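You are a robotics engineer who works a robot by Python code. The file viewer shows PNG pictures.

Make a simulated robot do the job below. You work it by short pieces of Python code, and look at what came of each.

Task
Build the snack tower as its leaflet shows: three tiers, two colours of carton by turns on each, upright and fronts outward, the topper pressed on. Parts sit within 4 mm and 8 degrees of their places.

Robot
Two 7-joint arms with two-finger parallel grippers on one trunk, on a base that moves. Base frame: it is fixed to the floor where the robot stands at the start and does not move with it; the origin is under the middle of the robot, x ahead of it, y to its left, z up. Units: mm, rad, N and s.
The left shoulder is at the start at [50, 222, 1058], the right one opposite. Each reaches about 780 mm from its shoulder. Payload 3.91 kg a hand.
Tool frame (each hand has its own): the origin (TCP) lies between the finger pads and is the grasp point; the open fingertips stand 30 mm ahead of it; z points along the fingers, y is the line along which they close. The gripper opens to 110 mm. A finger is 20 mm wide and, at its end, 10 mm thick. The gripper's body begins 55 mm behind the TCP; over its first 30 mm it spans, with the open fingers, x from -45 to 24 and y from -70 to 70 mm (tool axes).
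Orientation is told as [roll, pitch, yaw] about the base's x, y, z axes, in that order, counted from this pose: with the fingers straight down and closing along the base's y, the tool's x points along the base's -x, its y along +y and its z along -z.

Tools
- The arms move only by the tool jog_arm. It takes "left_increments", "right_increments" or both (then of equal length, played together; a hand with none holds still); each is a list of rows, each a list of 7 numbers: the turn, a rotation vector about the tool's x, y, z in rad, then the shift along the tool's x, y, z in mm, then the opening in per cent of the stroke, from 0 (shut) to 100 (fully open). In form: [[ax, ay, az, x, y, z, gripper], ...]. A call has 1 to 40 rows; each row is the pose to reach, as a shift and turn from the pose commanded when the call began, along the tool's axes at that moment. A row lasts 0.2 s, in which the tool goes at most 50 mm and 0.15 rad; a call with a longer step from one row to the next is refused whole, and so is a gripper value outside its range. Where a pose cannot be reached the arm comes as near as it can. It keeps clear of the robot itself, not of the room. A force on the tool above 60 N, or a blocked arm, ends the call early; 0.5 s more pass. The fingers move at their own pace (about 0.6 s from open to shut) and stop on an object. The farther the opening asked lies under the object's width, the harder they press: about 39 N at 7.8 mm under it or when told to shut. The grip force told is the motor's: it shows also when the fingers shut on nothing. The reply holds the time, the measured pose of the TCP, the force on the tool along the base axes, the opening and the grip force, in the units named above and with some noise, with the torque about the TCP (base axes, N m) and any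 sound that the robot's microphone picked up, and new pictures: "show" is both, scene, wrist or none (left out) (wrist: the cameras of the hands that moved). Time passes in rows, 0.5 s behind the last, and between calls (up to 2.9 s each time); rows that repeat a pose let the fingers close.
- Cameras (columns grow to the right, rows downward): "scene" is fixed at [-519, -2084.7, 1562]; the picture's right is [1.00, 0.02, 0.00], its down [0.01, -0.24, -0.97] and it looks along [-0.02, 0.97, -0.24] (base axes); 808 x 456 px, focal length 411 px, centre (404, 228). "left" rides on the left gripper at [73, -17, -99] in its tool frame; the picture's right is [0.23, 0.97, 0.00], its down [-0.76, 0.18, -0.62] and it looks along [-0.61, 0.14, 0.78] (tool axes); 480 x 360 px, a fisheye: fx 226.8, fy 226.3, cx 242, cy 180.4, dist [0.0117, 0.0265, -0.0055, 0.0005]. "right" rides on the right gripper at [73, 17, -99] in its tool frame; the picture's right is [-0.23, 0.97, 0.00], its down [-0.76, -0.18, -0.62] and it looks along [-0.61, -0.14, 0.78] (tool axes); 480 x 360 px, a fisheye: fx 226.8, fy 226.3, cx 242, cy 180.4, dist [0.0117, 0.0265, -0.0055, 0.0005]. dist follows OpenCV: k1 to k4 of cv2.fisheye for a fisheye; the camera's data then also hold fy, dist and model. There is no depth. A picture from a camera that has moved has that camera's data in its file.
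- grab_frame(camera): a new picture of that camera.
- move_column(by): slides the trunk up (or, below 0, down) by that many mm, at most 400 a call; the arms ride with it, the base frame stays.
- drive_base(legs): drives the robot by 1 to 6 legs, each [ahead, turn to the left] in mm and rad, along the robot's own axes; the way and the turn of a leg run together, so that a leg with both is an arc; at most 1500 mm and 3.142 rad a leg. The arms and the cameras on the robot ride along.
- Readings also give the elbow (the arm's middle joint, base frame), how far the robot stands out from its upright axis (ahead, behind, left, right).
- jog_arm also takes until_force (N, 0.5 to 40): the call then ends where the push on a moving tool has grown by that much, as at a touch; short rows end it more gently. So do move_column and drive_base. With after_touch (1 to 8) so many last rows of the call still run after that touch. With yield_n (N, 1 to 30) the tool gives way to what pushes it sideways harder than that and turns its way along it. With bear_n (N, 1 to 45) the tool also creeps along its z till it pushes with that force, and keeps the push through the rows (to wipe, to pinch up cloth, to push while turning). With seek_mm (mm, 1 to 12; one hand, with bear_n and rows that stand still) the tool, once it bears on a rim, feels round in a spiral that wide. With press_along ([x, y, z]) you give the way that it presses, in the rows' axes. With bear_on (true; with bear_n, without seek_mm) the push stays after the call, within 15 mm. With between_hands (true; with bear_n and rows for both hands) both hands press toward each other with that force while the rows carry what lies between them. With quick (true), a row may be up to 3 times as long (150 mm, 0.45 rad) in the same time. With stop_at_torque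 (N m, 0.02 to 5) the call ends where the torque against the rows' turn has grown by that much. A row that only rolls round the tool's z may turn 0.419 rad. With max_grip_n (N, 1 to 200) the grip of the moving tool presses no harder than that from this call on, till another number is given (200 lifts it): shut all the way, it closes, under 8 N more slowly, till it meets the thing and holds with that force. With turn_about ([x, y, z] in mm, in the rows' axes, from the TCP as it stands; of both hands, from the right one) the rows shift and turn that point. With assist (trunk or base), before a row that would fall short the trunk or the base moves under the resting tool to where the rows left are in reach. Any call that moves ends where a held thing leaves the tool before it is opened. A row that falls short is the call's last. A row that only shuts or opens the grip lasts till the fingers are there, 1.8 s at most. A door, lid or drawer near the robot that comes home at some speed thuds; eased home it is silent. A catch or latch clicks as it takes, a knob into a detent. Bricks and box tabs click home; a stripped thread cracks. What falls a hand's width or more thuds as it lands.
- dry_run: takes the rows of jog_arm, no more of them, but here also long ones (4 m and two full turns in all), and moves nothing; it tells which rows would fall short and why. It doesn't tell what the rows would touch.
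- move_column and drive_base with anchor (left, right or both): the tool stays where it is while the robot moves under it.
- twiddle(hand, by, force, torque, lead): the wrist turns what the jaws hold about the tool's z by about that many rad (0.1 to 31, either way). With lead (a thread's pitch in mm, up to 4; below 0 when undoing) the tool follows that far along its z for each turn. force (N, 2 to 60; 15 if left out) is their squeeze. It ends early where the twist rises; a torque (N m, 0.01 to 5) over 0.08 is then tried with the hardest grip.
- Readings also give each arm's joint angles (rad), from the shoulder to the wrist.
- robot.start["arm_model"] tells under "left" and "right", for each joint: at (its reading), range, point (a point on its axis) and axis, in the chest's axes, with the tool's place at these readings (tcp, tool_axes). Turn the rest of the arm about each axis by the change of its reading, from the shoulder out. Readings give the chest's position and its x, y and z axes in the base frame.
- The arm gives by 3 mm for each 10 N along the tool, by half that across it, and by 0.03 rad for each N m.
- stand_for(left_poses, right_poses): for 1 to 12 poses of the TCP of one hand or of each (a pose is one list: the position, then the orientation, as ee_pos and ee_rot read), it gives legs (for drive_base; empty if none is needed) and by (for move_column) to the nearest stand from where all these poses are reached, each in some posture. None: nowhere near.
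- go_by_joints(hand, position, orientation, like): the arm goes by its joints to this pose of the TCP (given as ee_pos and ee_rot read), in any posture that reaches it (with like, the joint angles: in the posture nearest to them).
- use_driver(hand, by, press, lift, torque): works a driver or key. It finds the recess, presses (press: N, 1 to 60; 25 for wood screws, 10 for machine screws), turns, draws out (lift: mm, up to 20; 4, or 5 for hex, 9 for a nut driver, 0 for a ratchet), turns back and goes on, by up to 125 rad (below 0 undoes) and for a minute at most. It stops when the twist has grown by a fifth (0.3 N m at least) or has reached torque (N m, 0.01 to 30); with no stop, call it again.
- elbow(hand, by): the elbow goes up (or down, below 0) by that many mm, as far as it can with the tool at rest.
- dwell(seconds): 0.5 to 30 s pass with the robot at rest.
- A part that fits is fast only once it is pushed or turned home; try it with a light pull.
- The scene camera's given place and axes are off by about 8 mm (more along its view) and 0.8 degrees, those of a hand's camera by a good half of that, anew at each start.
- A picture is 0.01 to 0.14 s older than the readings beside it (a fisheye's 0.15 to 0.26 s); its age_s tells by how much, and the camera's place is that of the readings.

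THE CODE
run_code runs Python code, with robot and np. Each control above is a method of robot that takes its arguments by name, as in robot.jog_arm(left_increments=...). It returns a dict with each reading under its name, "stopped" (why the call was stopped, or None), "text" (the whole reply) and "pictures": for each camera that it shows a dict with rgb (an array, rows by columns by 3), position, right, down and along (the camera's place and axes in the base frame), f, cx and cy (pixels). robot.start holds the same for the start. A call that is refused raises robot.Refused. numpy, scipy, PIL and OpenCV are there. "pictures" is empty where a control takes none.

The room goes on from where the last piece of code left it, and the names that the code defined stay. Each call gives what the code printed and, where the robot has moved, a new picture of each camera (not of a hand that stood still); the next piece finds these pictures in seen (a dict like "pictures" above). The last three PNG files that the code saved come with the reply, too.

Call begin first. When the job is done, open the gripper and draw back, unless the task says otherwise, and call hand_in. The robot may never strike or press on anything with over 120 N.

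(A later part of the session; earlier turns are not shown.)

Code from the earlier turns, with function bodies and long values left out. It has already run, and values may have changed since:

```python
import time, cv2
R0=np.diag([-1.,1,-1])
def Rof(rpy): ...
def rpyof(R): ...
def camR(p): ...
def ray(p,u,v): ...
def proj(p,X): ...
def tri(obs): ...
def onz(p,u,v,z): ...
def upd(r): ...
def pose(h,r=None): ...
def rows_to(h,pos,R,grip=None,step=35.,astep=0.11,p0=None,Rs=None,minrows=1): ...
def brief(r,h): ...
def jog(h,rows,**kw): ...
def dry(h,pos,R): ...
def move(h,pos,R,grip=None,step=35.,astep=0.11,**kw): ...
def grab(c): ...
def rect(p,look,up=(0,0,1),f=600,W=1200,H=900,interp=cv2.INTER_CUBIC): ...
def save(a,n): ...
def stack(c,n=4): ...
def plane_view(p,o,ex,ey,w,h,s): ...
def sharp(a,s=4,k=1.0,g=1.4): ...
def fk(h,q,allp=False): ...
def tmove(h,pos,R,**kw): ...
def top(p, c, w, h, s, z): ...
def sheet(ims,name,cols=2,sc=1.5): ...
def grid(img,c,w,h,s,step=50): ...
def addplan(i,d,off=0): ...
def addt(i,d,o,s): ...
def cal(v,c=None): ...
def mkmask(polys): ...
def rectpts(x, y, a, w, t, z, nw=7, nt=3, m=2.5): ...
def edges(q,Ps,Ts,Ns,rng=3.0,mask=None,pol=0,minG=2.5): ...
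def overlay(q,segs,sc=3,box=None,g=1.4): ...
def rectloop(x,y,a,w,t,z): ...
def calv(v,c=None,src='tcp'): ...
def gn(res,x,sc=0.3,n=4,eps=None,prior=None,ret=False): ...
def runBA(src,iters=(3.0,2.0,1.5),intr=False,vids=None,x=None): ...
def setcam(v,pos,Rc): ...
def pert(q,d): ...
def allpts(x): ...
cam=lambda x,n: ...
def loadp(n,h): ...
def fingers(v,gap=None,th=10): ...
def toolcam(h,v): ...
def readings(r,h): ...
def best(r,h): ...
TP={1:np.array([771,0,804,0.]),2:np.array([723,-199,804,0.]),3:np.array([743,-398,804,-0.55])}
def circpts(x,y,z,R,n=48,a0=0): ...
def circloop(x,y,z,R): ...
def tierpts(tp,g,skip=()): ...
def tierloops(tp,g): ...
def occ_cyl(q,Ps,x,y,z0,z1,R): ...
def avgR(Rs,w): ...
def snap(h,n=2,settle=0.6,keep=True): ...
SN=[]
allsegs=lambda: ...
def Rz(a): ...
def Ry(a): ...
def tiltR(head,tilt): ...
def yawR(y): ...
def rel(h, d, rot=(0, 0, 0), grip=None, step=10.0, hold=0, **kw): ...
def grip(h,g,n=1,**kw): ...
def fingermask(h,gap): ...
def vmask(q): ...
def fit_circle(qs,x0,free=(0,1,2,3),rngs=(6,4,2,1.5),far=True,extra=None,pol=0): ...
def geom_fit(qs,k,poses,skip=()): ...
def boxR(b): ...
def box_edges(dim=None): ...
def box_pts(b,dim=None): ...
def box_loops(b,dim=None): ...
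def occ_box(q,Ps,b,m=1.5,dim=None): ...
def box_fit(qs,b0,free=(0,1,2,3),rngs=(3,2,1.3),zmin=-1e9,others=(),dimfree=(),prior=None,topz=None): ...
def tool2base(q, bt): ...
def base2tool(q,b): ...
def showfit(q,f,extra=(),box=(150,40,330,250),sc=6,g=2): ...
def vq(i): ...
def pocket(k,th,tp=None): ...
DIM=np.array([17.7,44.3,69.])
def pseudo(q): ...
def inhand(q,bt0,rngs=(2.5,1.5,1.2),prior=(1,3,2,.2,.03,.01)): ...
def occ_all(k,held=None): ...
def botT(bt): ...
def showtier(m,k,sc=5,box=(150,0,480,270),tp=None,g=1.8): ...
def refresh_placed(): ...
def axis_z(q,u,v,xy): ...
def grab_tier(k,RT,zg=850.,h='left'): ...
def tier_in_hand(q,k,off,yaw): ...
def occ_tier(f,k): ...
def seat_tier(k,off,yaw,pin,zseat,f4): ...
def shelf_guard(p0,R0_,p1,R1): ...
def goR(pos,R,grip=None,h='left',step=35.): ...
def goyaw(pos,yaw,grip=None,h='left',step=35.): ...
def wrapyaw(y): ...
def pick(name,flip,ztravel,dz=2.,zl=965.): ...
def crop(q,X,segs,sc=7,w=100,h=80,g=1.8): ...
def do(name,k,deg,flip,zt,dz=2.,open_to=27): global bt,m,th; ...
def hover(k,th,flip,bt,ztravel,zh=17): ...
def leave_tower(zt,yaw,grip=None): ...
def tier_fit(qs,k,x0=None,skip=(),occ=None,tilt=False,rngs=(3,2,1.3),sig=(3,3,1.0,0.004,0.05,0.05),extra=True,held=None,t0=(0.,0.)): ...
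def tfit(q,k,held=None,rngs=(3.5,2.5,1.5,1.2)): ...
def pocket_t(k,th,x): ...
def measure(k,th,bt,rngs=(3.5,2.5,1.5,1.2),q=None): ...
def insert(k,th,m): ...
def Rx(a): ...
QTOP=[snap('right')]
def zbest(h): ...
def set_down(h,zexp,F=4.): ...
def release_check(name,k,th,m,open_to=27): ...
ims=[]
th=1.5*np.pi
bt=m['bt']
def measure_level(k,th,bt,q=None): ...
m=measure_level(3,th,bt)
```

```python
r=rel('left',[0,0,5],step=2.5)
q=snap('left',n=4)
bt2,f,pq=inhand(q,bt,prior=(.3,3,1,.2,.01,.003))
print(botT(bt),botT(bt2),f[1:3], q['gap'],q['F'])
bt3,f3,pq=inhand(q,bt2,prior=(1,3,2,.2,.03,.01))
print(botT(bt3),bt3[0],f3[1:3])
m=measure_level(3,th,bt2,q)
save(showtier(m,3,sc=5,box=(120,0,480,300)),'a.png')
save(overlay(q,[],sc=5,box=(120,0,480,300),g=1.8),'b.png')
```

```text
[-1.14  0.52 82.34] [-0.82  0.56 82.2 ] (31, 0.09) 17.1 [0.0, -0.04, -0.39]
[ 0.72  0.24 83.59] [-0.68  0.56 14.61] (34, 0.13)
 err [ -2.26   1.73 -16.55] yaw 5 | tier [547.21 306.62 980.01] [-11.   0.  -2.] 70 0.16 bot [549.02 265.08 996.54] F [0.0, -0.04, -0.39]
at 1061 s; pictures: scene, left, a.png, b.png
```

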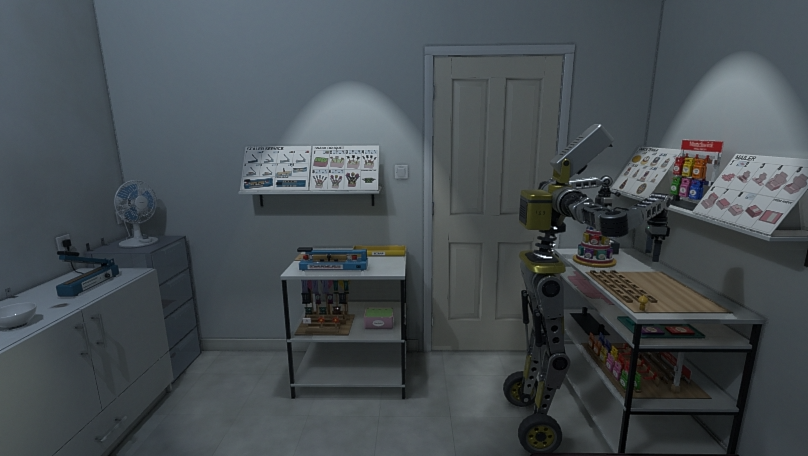

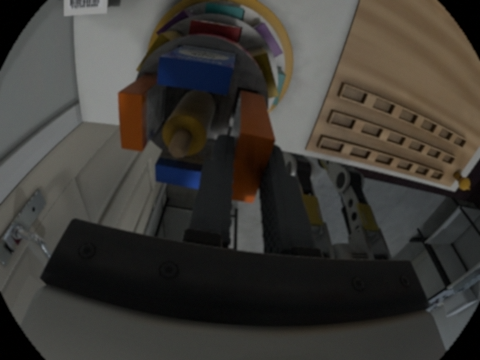

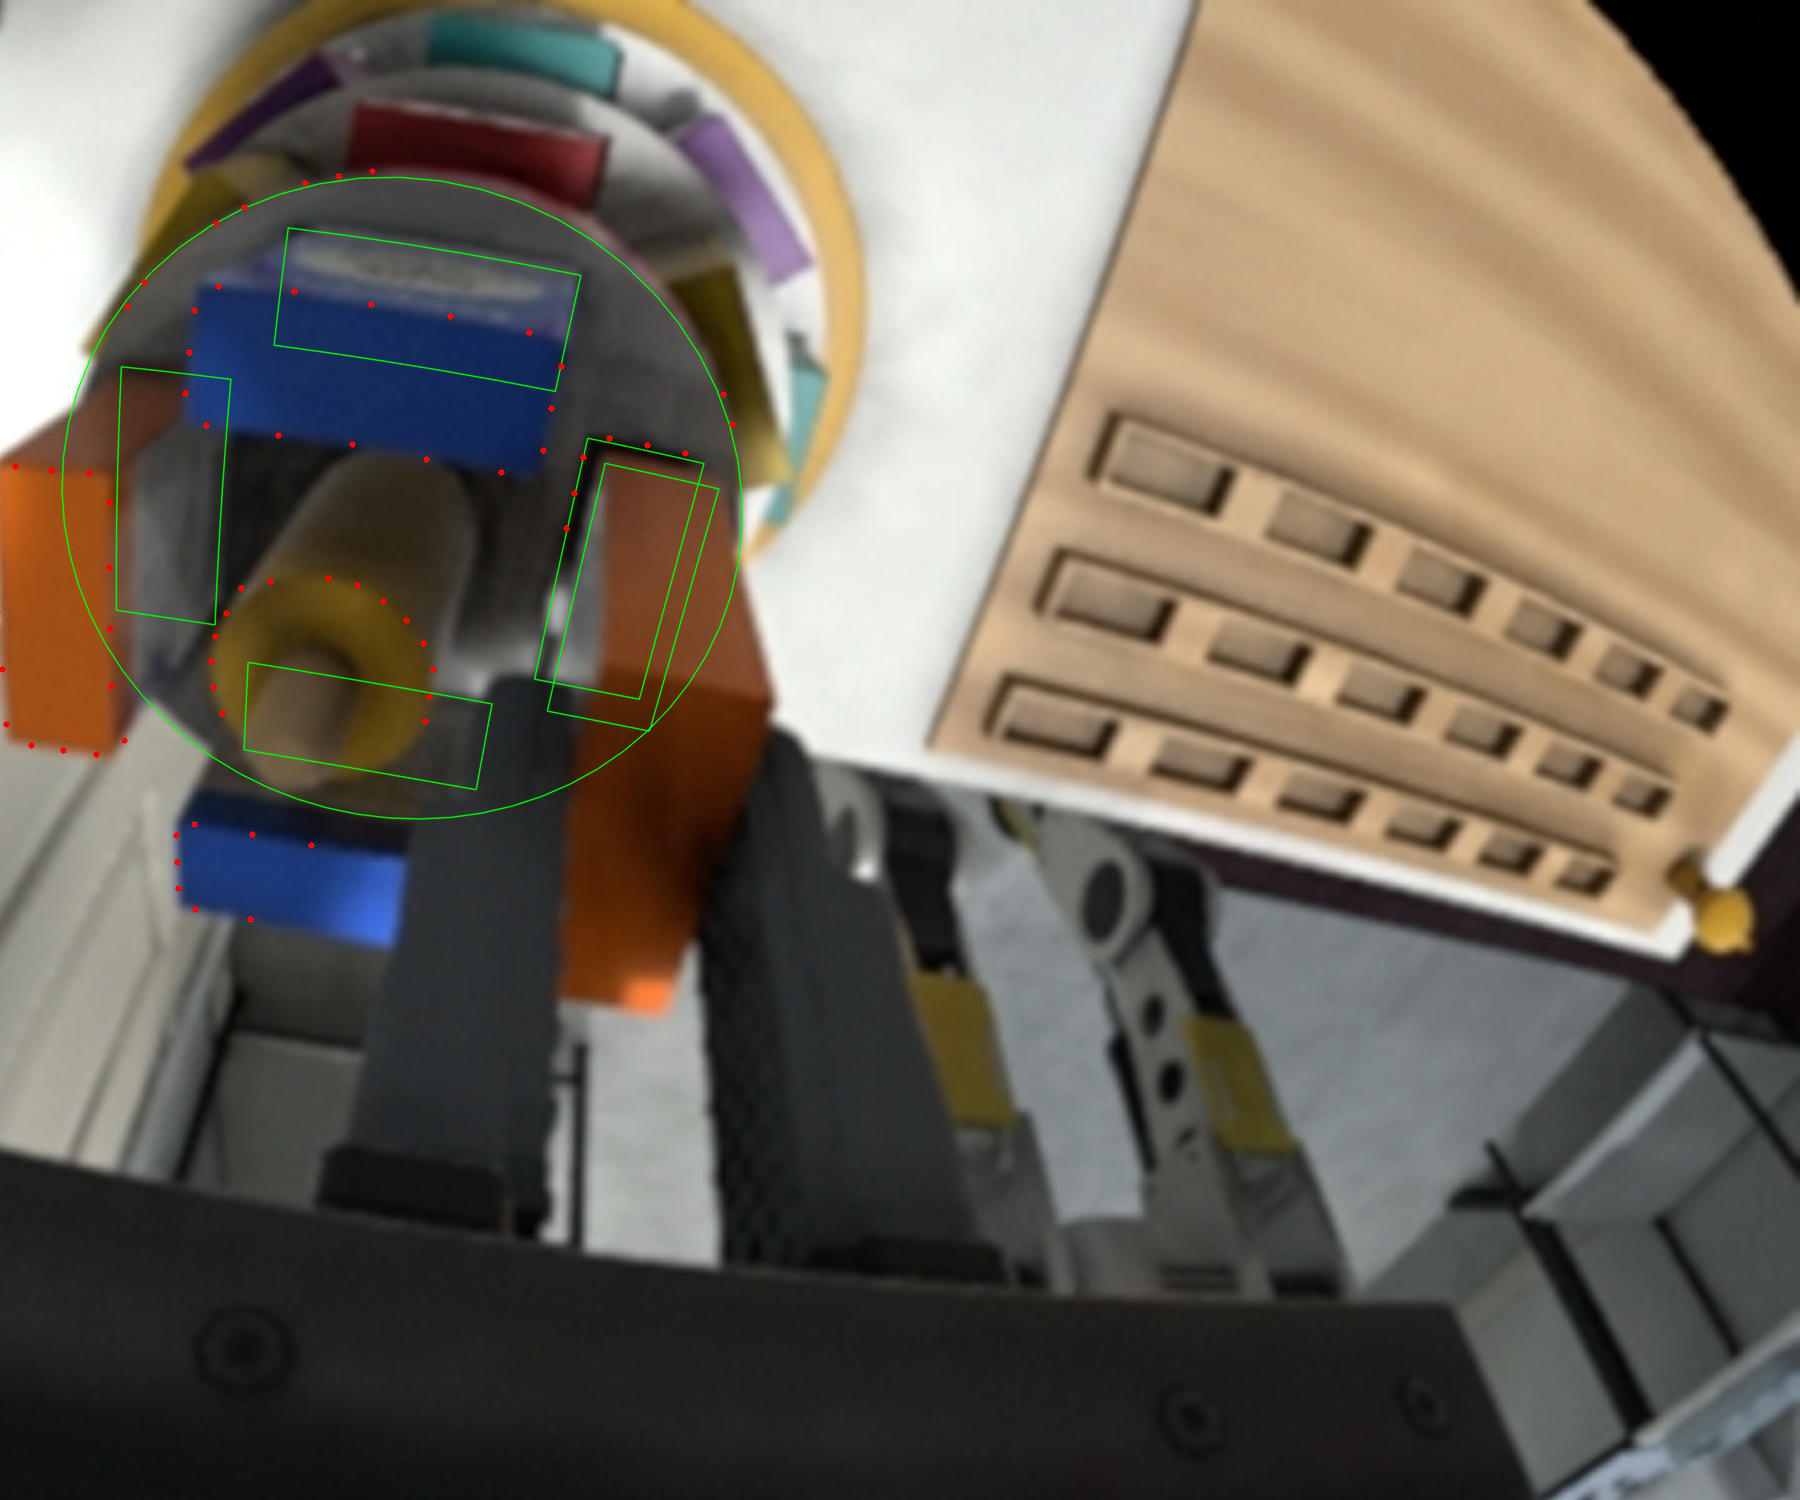

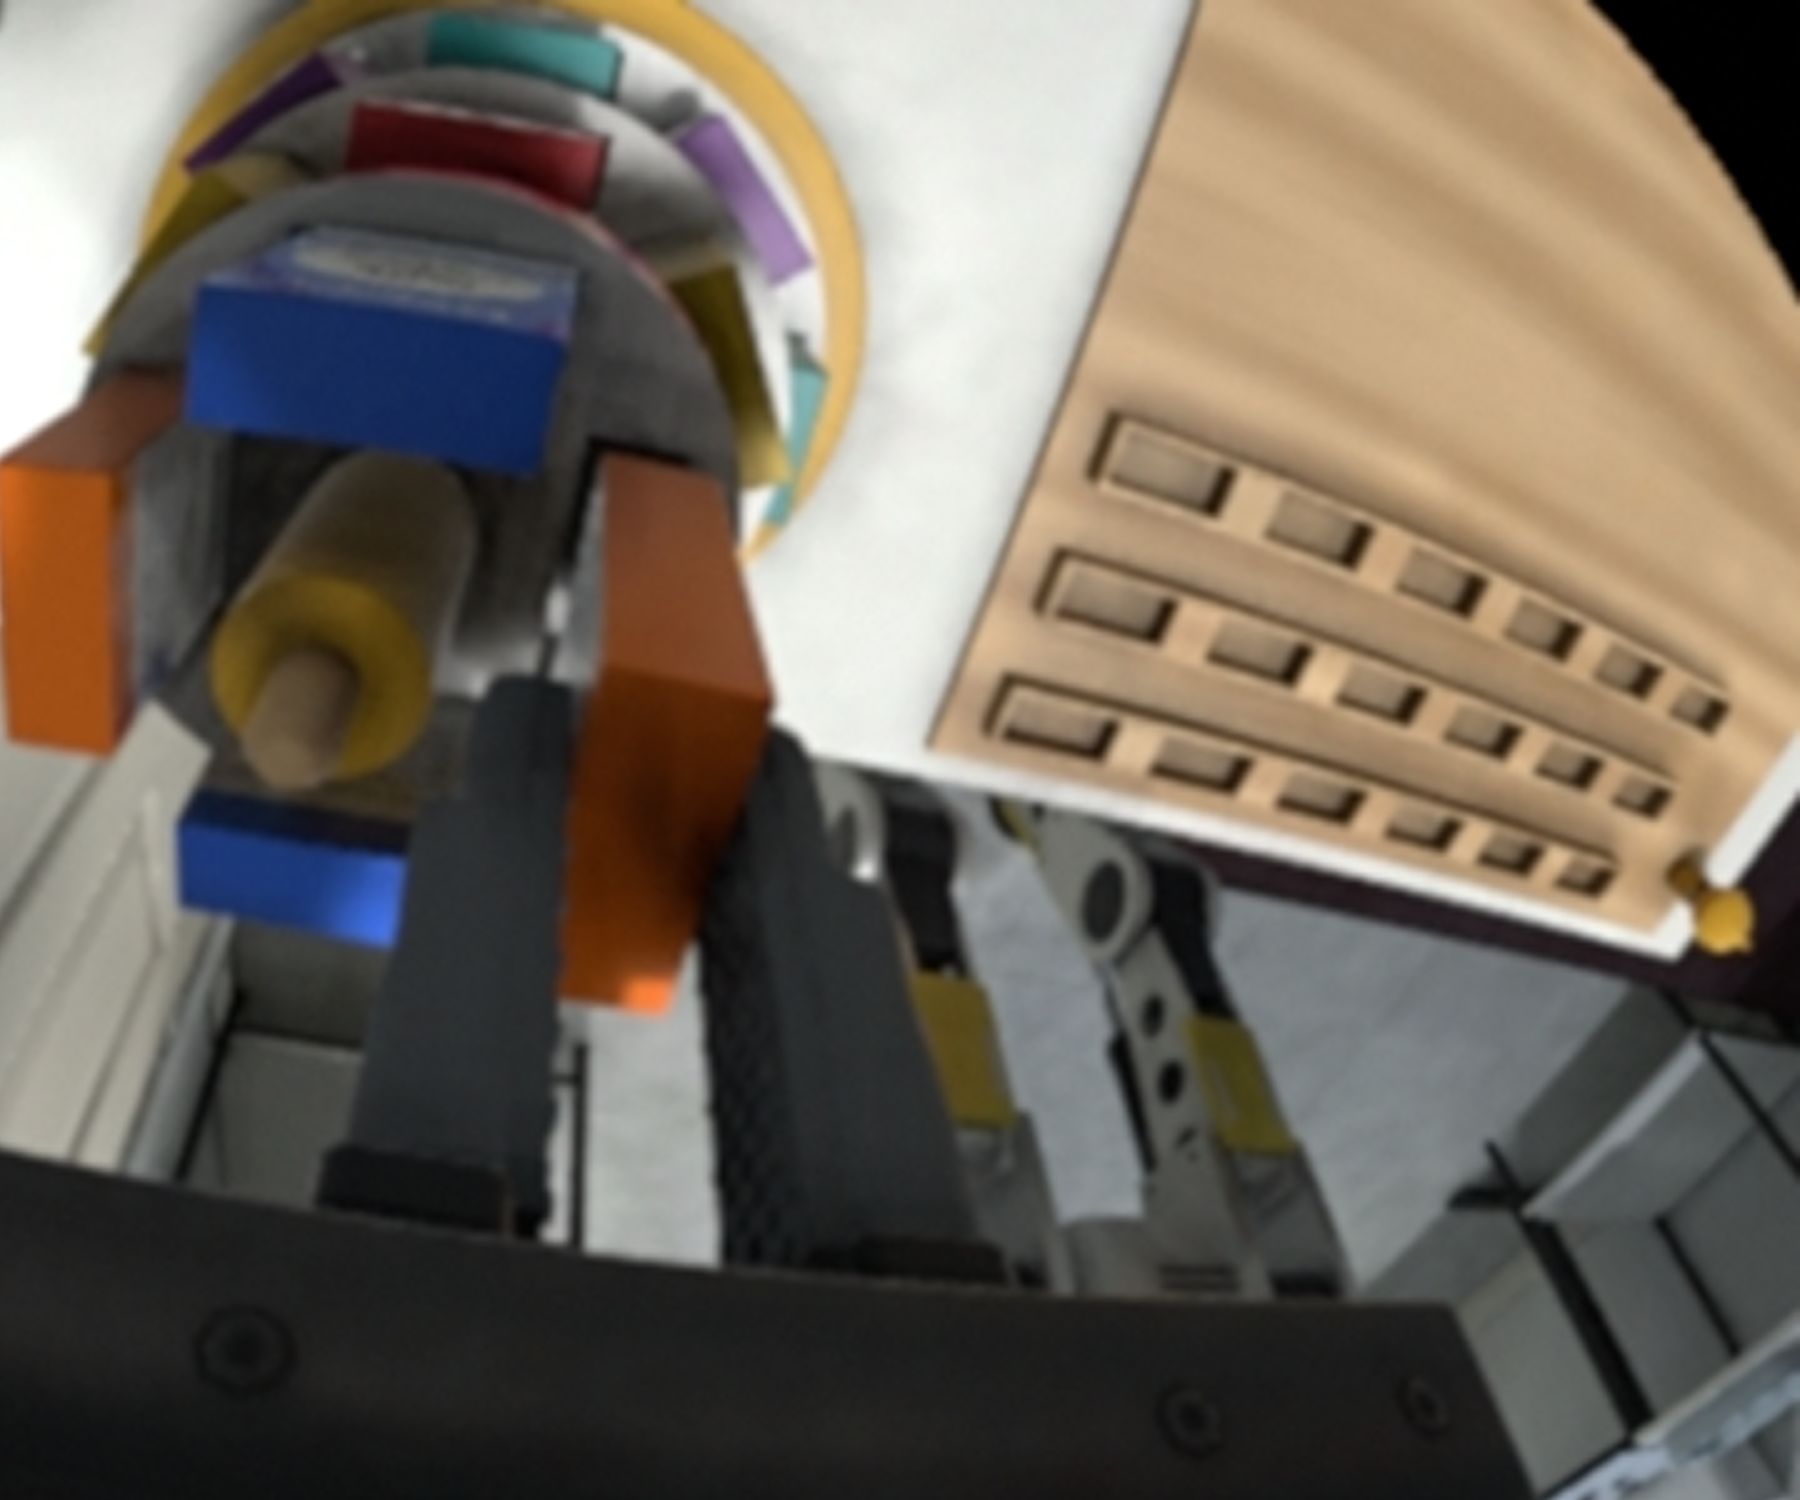

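```python
bt=bt3
r=rel('left',[-2.0,1.9,-11],step=2.5,until_force=3,hold=1); print(r['stopped'])
m=measure_level(3,th,bt)
save(showtier(m,3,sc=8,box=(190,40,310,180),g=2.0),'a.png')
save(overlay(m['q'],[],sc=8,box=(190,40,310,180),g=2.0),'b.png')
```

```text
None
 err [-1.59 -0.09 -3.97] yaw 3 | tier [547.84 306.06 980.2 ] [-13.  -1.  -2.] 60 0.2 bot [548.93 266.34 984.21] F [0.1, -0.07, -0.31]
at 1064 s; pictures: scene, left, a.png, b.png
```

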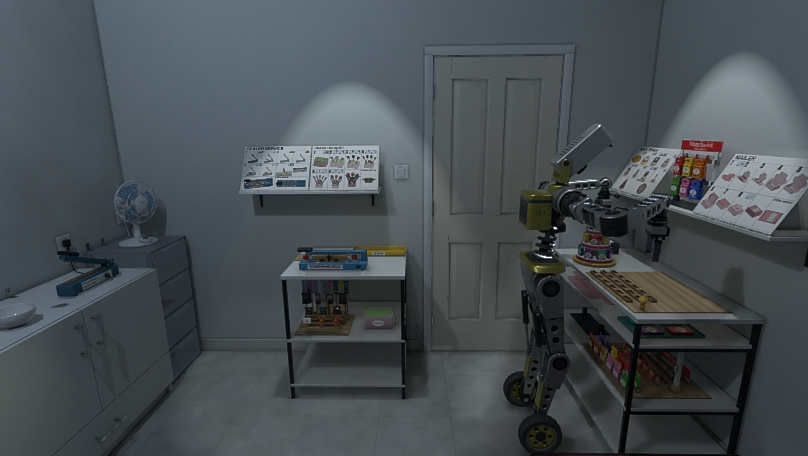

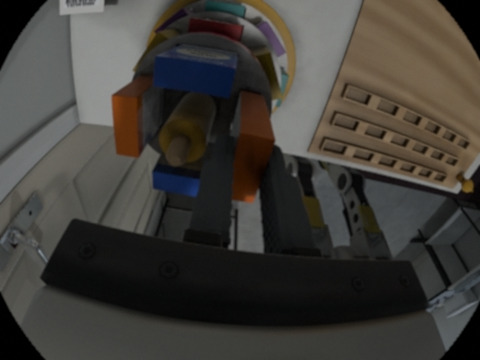

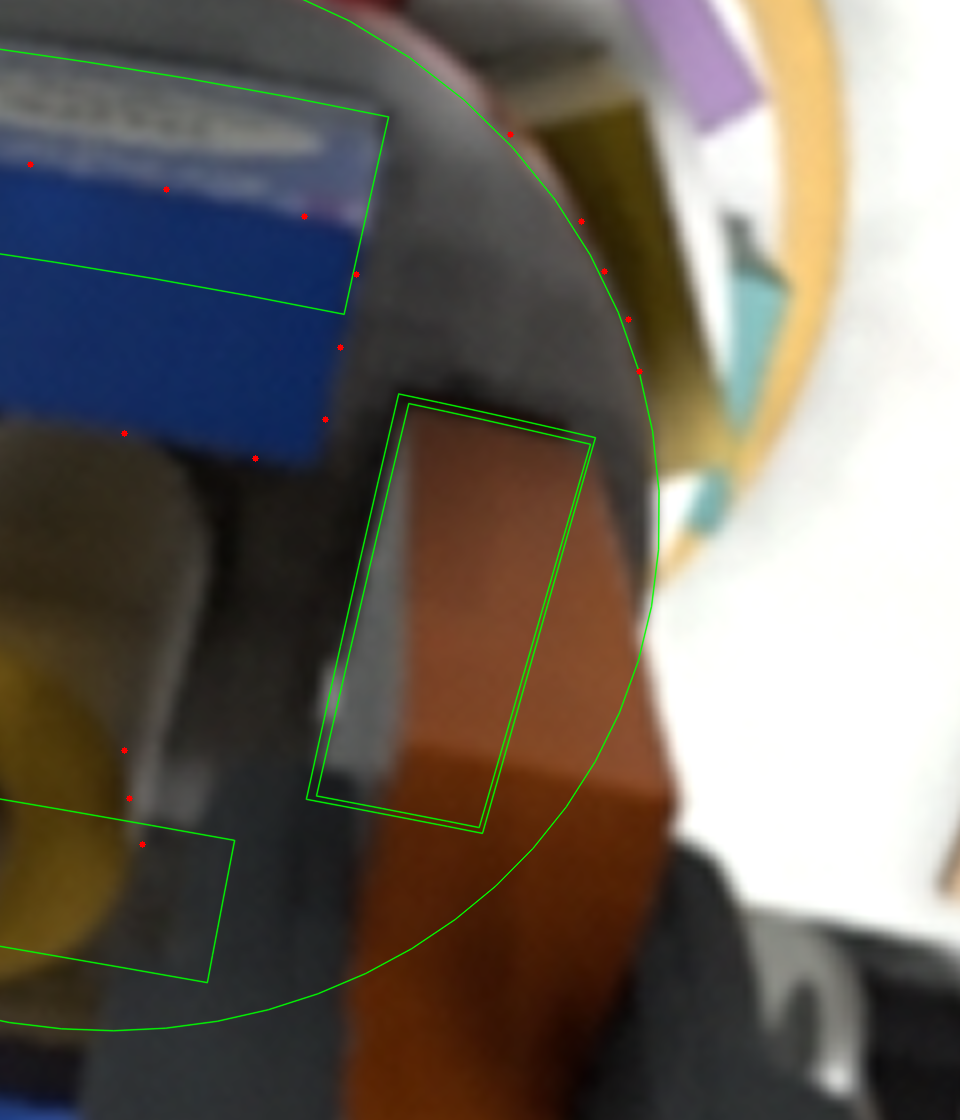

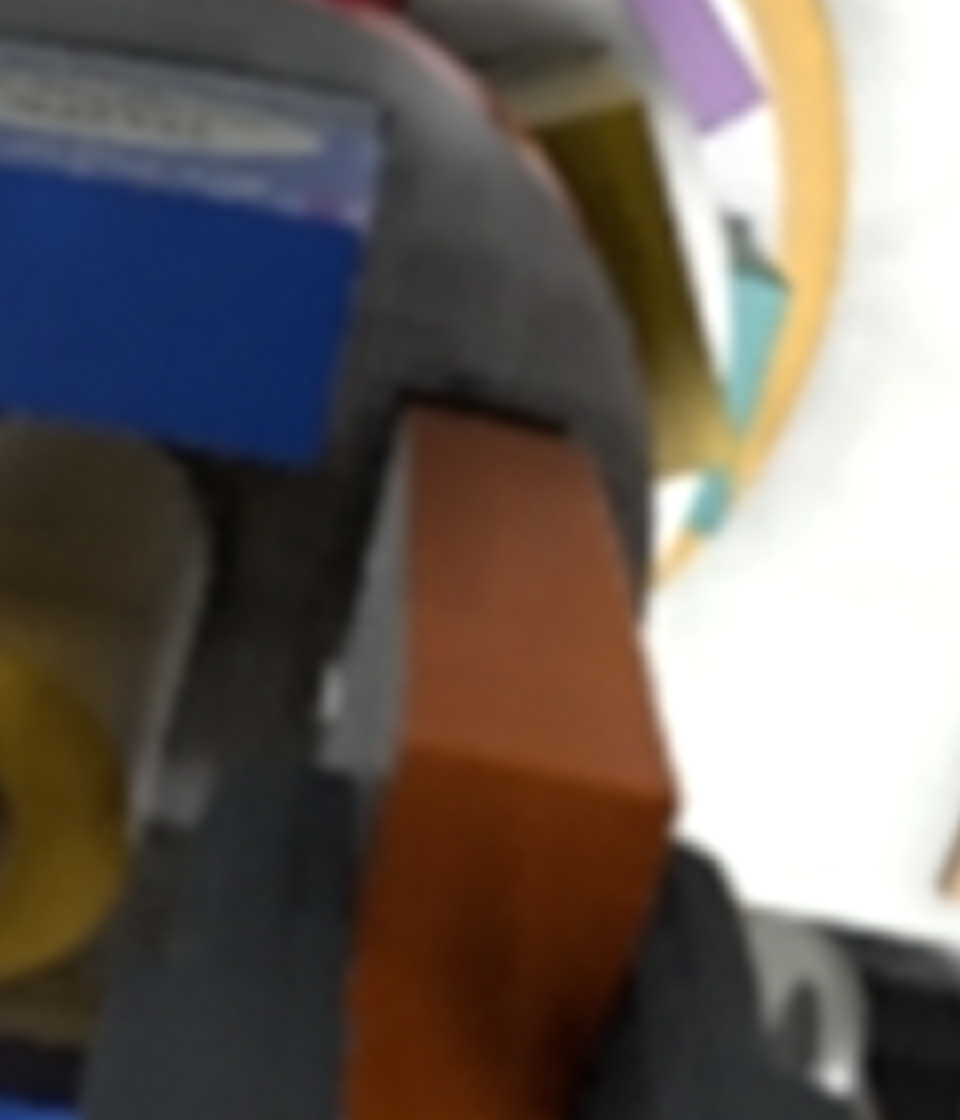

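```python
r=rel('left',[-0.7,0,0],step=1)
z0=zbest('left')
r=rel('left',[0,0,-24.5],step=1.2,until_force=3); print(r['stopped'], z0-zbest('left'), r['left_contact_force'])
m2=measure_level(3,th,bt)
save(overlay(m2['q'],[],sc=4,box=(100,0,340,220),g=2.0),'b.png')
```

```text
None 25.004193561866032 [0.2, 0.5, -0.5]
 err [-0.93  0.07 20.78] yaw 2 | tier [547.81 305.76 980.06] [-14.  -1.  -2.] 52 0.16 bot [548.19 265.88 959.34] F [0.21, -0.17, -0.61]
at 1069 s; pictures: scene, left, b.png
```

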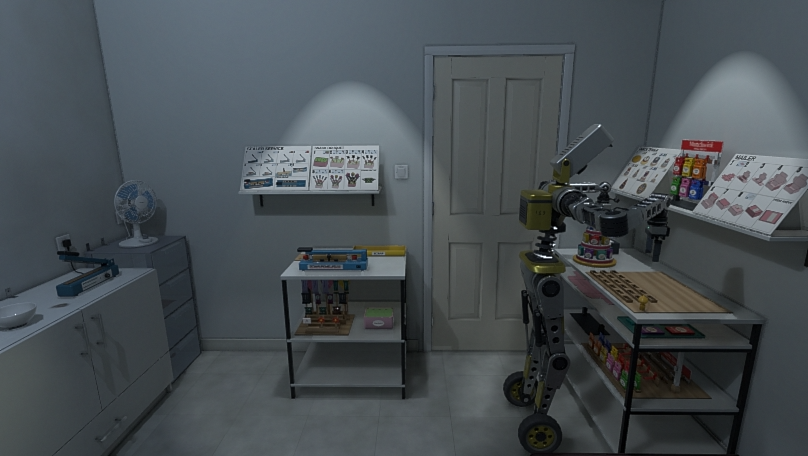

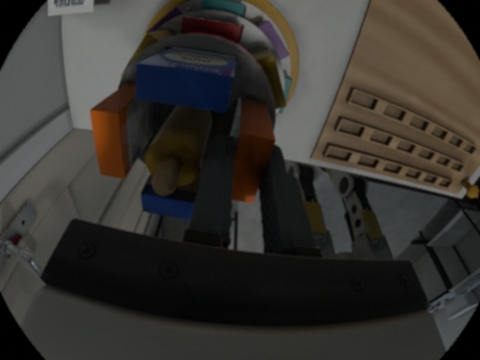

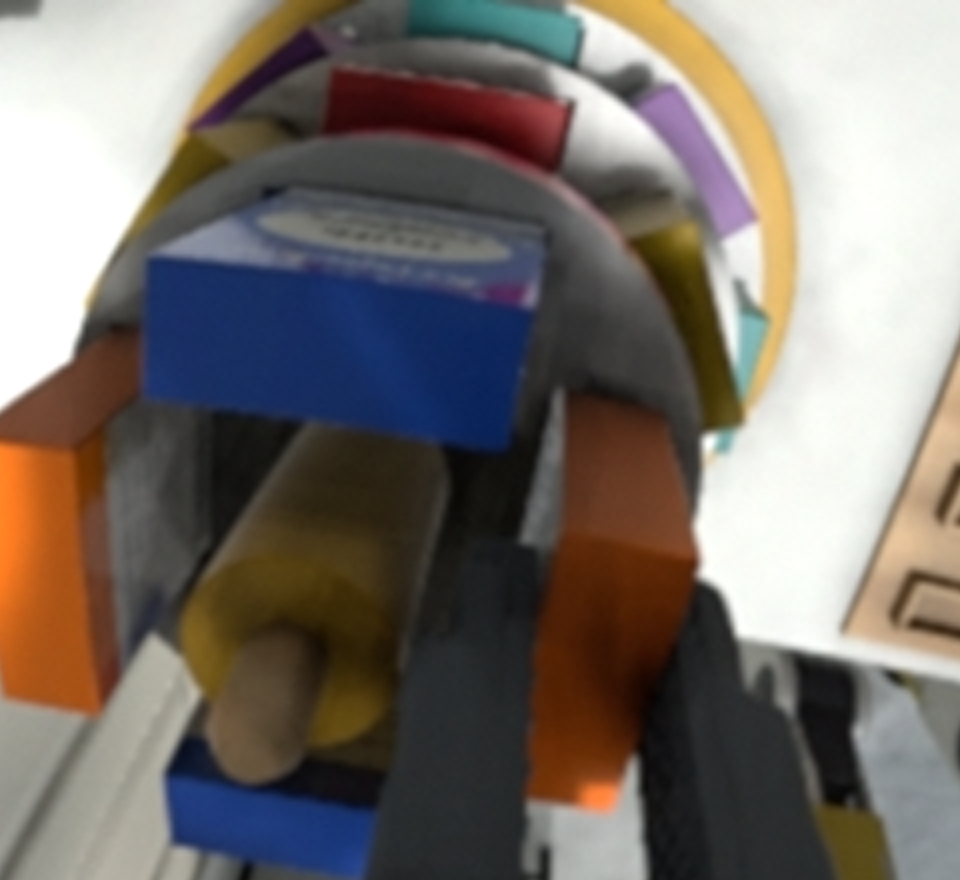

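```python
im=release_check('O1',3,th,m2,open_to=20.5)
save(im,'a.png'); print(pose('left'))
```

```text
opened 22.1 [-0.1, -0.6, 0.3]
 placed O1 off [ 1.81  0.47 -1.34] yaw 10 (37, 0.12) tier [548.87 305.03 981.54] [-12. -29. -22.] (84, 0.13)
(array([ 547. ,  266.8, 1102. ]), array([[ 1.  , -0.01, -0.01],
       [-0.01, -1.  ,  0.  ],
       [-0.01,  0.  , -1.  ]]))
at 1073 s; pictures: scene, left, a.png
```

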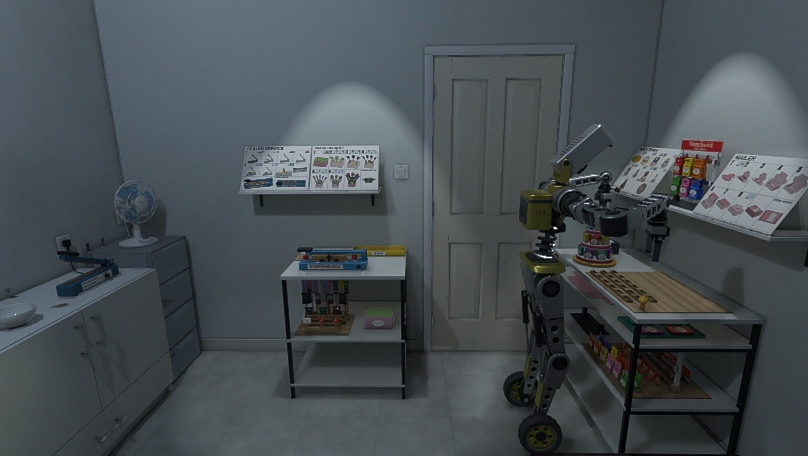

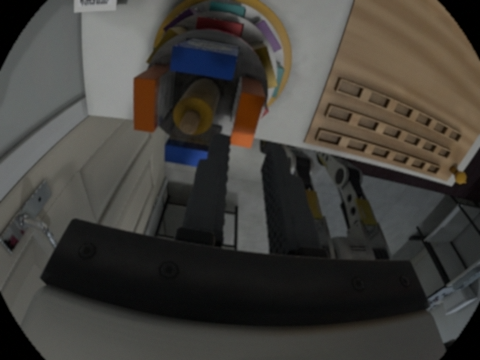

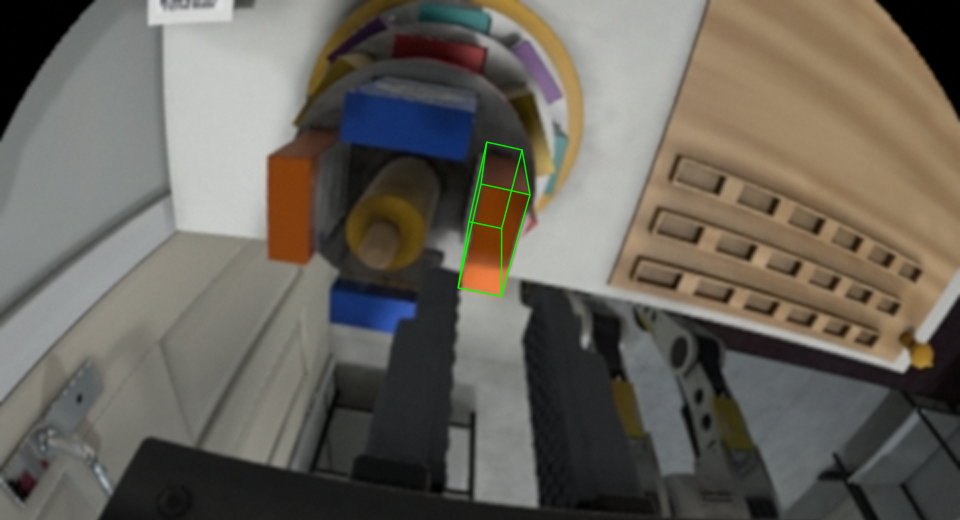

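```python
goyaw([520,140,1110],np.pi,grip=60)
for yaw in [0.5,1.0,1.57,2.2,3.14]:
    for z in (850,):
        rows=rows_to('left',[466,-372,z],yawR(yaw),60,35,0.13)
        d=robot.dry_run(left_increments=[[float(x) for x in q] for q in rows]); print(yaw,z,d['text'][:400])
ims=[crop(q,np.array([466,-372,820]),[],sc=6,w=100,h=100,g=1.5) for q in QTOP]
sheet(ims,'a.png',cols=min(3,len(ims)),sc=1)
for q in QTOP: print(q['hand'],q['position'])
```

```text
0.5 850 left hand would fall short: row 20, 21 (row 20: joint 2 at its end (1 is at the shoulder); short by 8.0 mm and 0.035 rad; no clear posture reaches the last pose from here; it does with the tool turned by [-0.227, -0.122, 0.0] rad about the base axes; with assist the robot looks for a place from which the rows are in reach)
1.0 850 left hand would fall short: row 17 (row 17: joint 2 at its end (1 is at the shoulder); short by 37.0 mm and 0.14 rad; no clear posture reaches the last pose from here; it does with the tool turned by [-0.262, -0.052, 0.0] rad about the base axes; with assist the robot looks for a place from which the rows are in reach)
1.57 850 left hand would fall short: row 16, 17 (row 16: the arm would meet the robot's body; short by 3.0 mm and 0.0 rad; no clear posture reaches the last pose from here; it does with the tool turned by [-0.192, -0.192, 0.0] rad about the base axes; with assist the robot looks for a place from which the rows are in reach)
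2.2 850 left hand would fall short: row 16, 17 (row 16: the arm would meet the robot's body; short by 3.0 mm and 0.0 rad; no clear posture reaches the last pose from here; it does with the tool turned by [-0.209, -0.157, 0.0] rad about the base axes; with assist the robot looks for a place from which the rows are in reach)
3.14 850 left hand would fall short: row 16, 17 (row 16: the arm would meet the robot's body; short by 4.0 mm and 0.0 rad; no clear posture reaches the last pose from here; it does with the tool turned by [-0.192, -0.192, 0.0] rad about the base axes; with assist the robot looks for a place from which the rows are in reach)
right [ 402.52 -342.66 1088.19]
right [ 515.18 -305.23 1059.98]
right [ 397.39 -402.08 1058.23]
at 1075 s; pictures: scene, left, a.png
```

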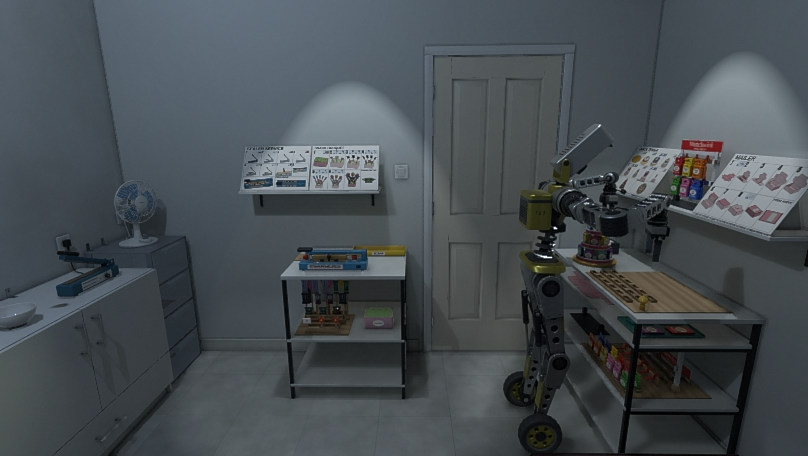

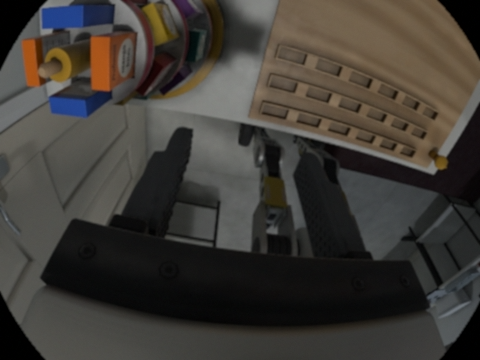

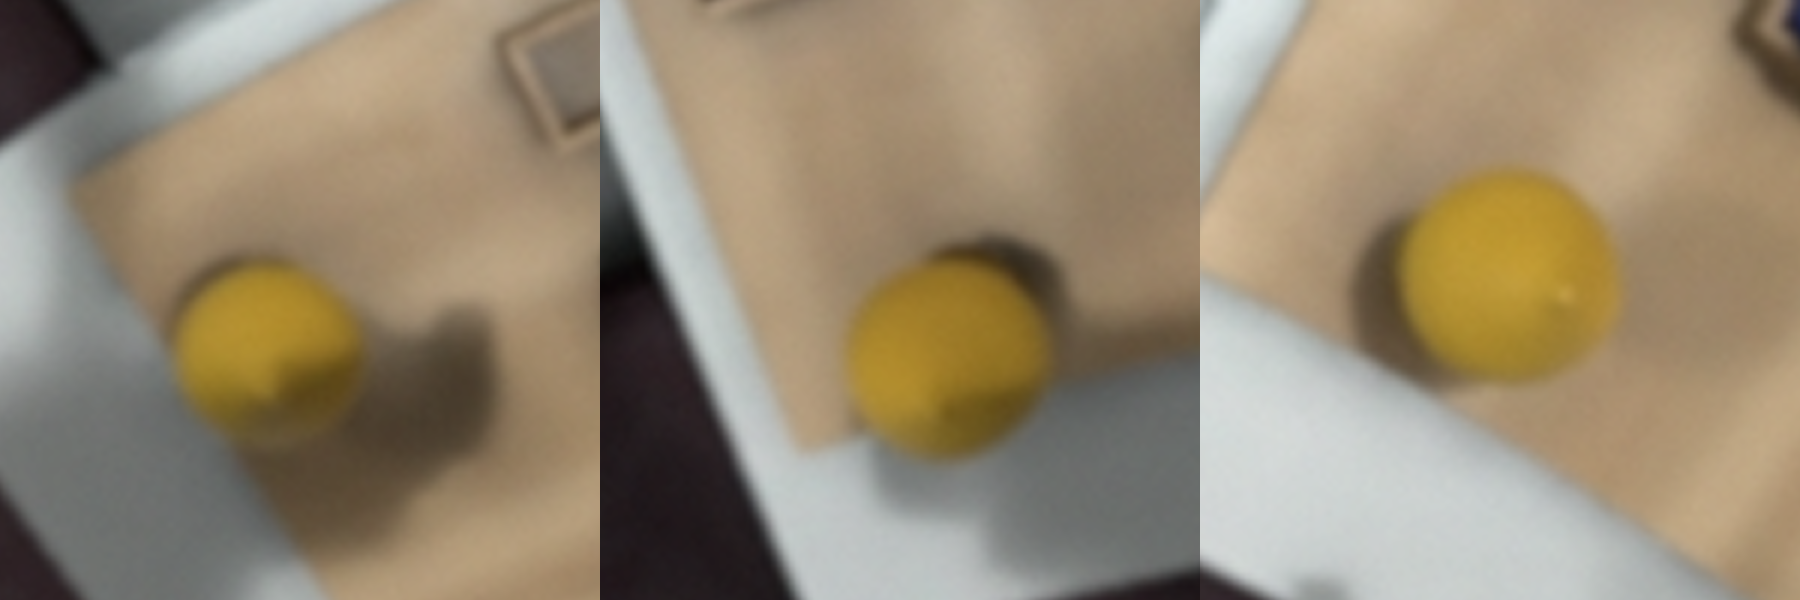

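```python
TV=[]
goyaw([560,-150,1000],4.2,grip=100)
goyaw([520,-275,900],4.2)
q=snap('left',n=4); TV.append(q)
# lean the tool so that the camera, underneath, looks more from the side
def leanR(head,t): return Rz(head)@Ry(-t)@R0
print(leanR(4.2,0.45)[:,2])
goR([515,-280,870],leanR(4.2,0.45))
q=snap('left',n=4); TV.append(q); print(q['position'])
sheet([crop(q,np.array([466,-372,820]),[],sc=7,w=120,h=120,g=1.6) for q in TV],'a.png',cols=2,sc=1)
```

```text
[-0.21 -0.38 -0.9 ]
[ 546.15 -182.45  916.49]
at 1081 s; pictures: scene, left, a.png
```

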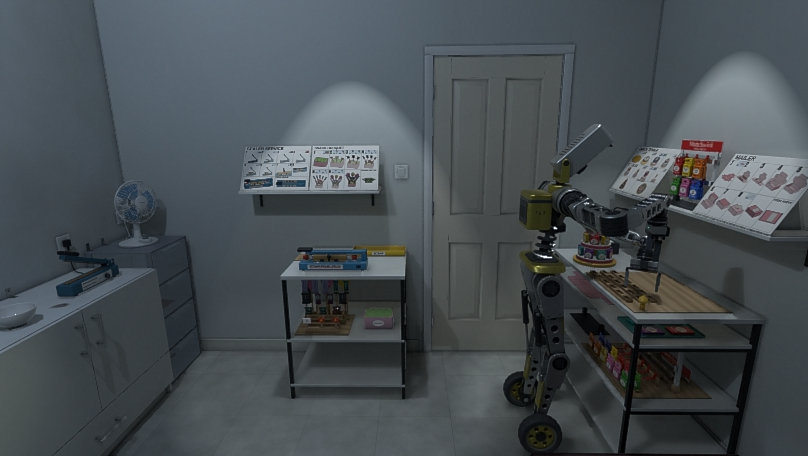

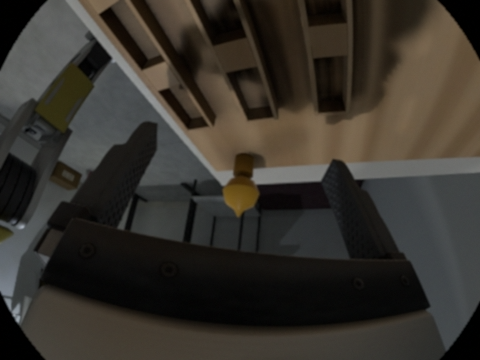

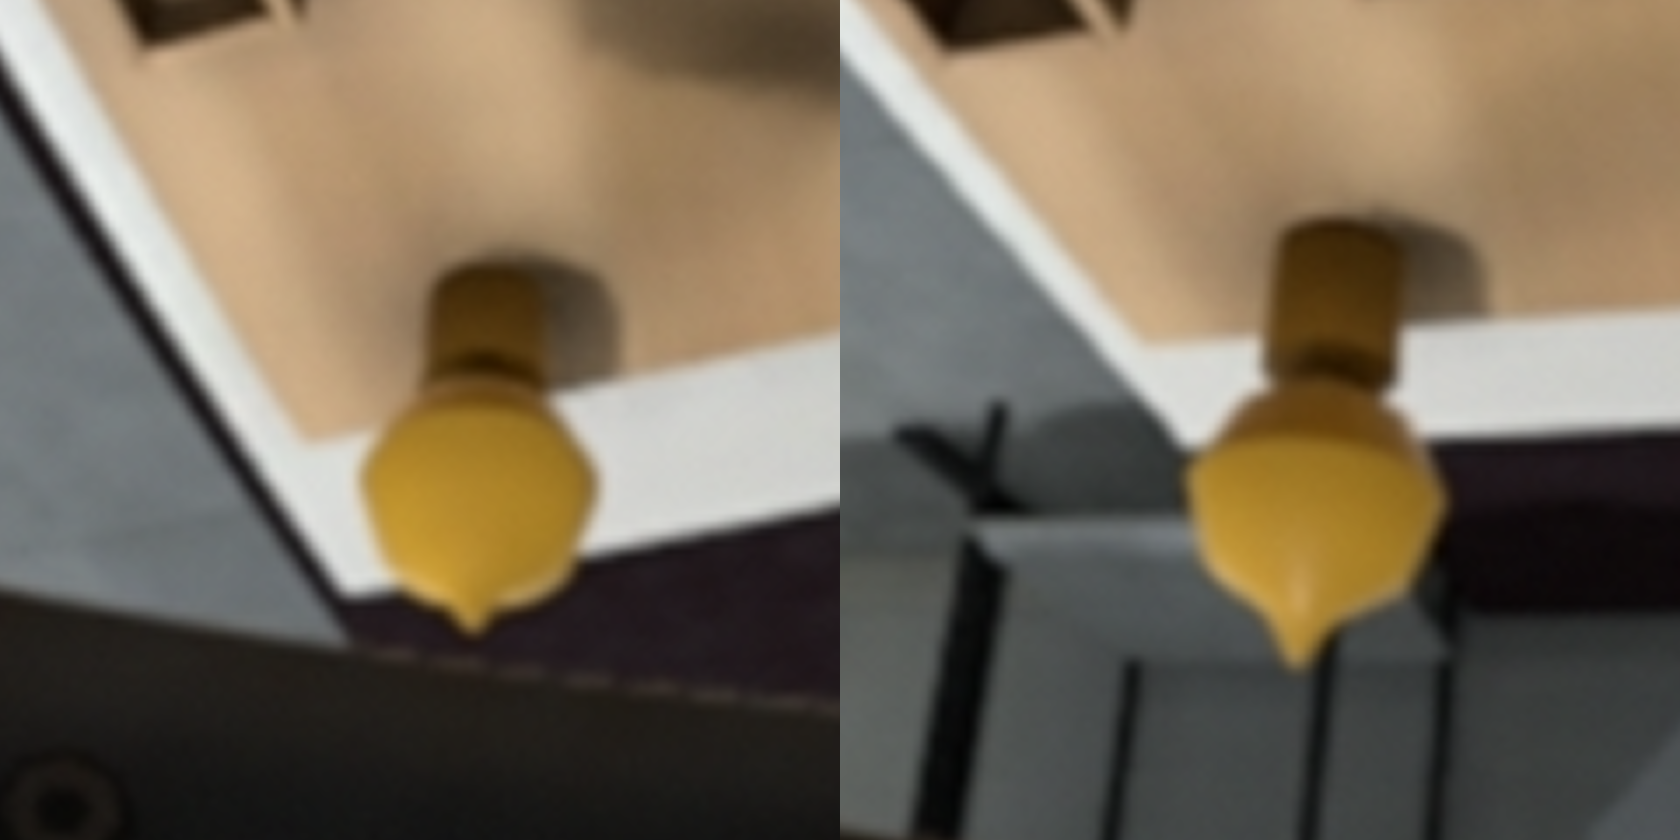

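```python
def cropxy(q,X,w,h):
    c=proj(q,X); return int(np.clip(c[0]-w/2,0,480-w)), int(np.clip(c[1]-h/2,0,360-h))
X0=np.array([466,-372,820])
obs=[]
for q,(u,v),sc,w in [(TV[0],(474,632),7,120),(TV[1],(1298-840,667),7,120),(QTOP[0],(268,398),6,100),(QTOP[1],(930-600,418),6,100),(QTOP[2],(1568-1200,296),6,100)]:
    u0,v0=cropxy(q,X0,w,w); obs.append((q,u0+(u+.5)/sc-.5,v0+(v+.5)/sc-.5))
tip,res=tri(obs); print(tip,res)
ims=[]
for q in TV:
    d=tip[:2]-q['position'][:2]; d/=np.linalg.norm(d); ex=np.array([d[1],-d[0],0])
    im=plane_view(q,[tip[0],tip[1],825],ex,[0,0,-1],70,110,9); im=np.clip(sharp(im,s=6,k=.8,g=1.7),0,255).astype(np.uint8).copy()
    for z in range(780,880,10):
        y=int((880-z)*9); cv2.line(im,(0,y),(25,y),(0,255,0),1); cv2.putText(im,str(z),(28,y+4),0,.5,(0,255,0),1)
    for x in range(-30,31,5): cv2.line(im,(int((35+x)*9),0),(int((35+x)*9),15),(0,255,0),1)
    ims.append(im)
sheet(ims,'a.png',cols=2,sc=1)
```

```text
[ 471.26 -382.63  852.6 ] [array([-0.7,  0.2]), array([-0.1, -0.2]), array([0.3, 0.4]), array([ 0.5, -0. ]), array([-0.3, -0.1])]
at 1081 s; pictures: a.png
```

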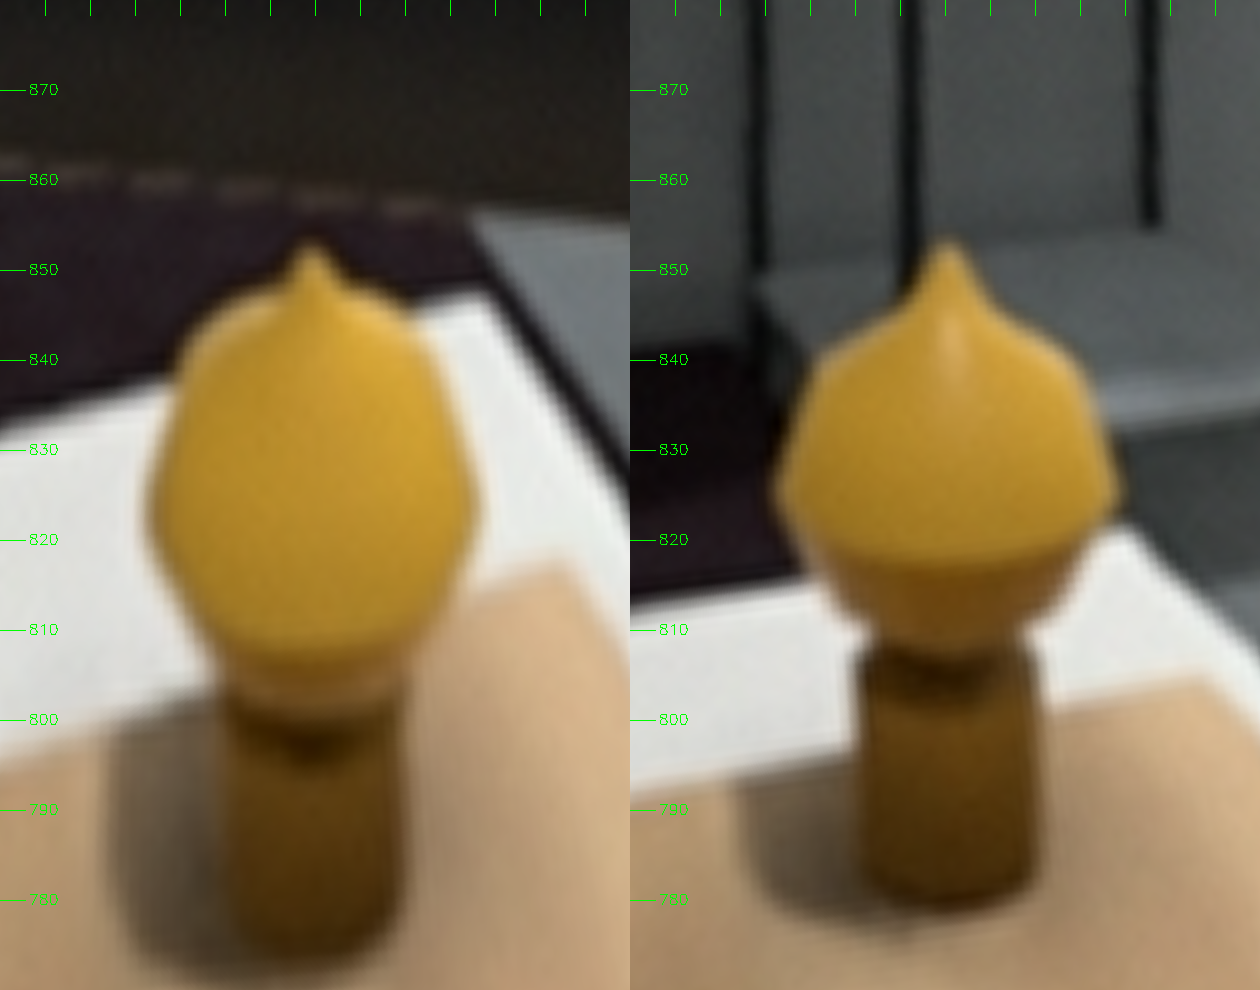

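```python
goR([530,-240,930],yawR(4.2))
goyaw([520,100,1080],3.6,grip=60)
goyaw([471.3,-382.6,930],0.0,grip=55,h='right')
q1=snap('right',n=3)
goyaw([471.3,-382.6,885],0.0,h='right')
q2=snap('right',n=3)
def toploops(x,y,zb): return [circloop(x,y,zb,10.3),circloop(x,y,zb+42,18.7),circloop(x,y,zb+69.5,1)]
sheet([crop(q,np.array([471,-382,820]),toploops(471.3,-382.6,783.5),sc=6,w=140,h=140,g=1.6) for q in(q1,q2)],'a.png',cols=2,sc=1)
print(q2['tcp'],q2['gap'])
rows=rows_to('right',[615,-110,826],yawR(0.3),55,35,0.13); print(robot.dry_run(right_increments=[[float(x) for x in q] for q in rows])['text'][:300])
```

```text
[ 469.35 -381.51  884.69] 60.8
every row is in reach
at 1089 s; pictures: scene, right, left, a.png
```

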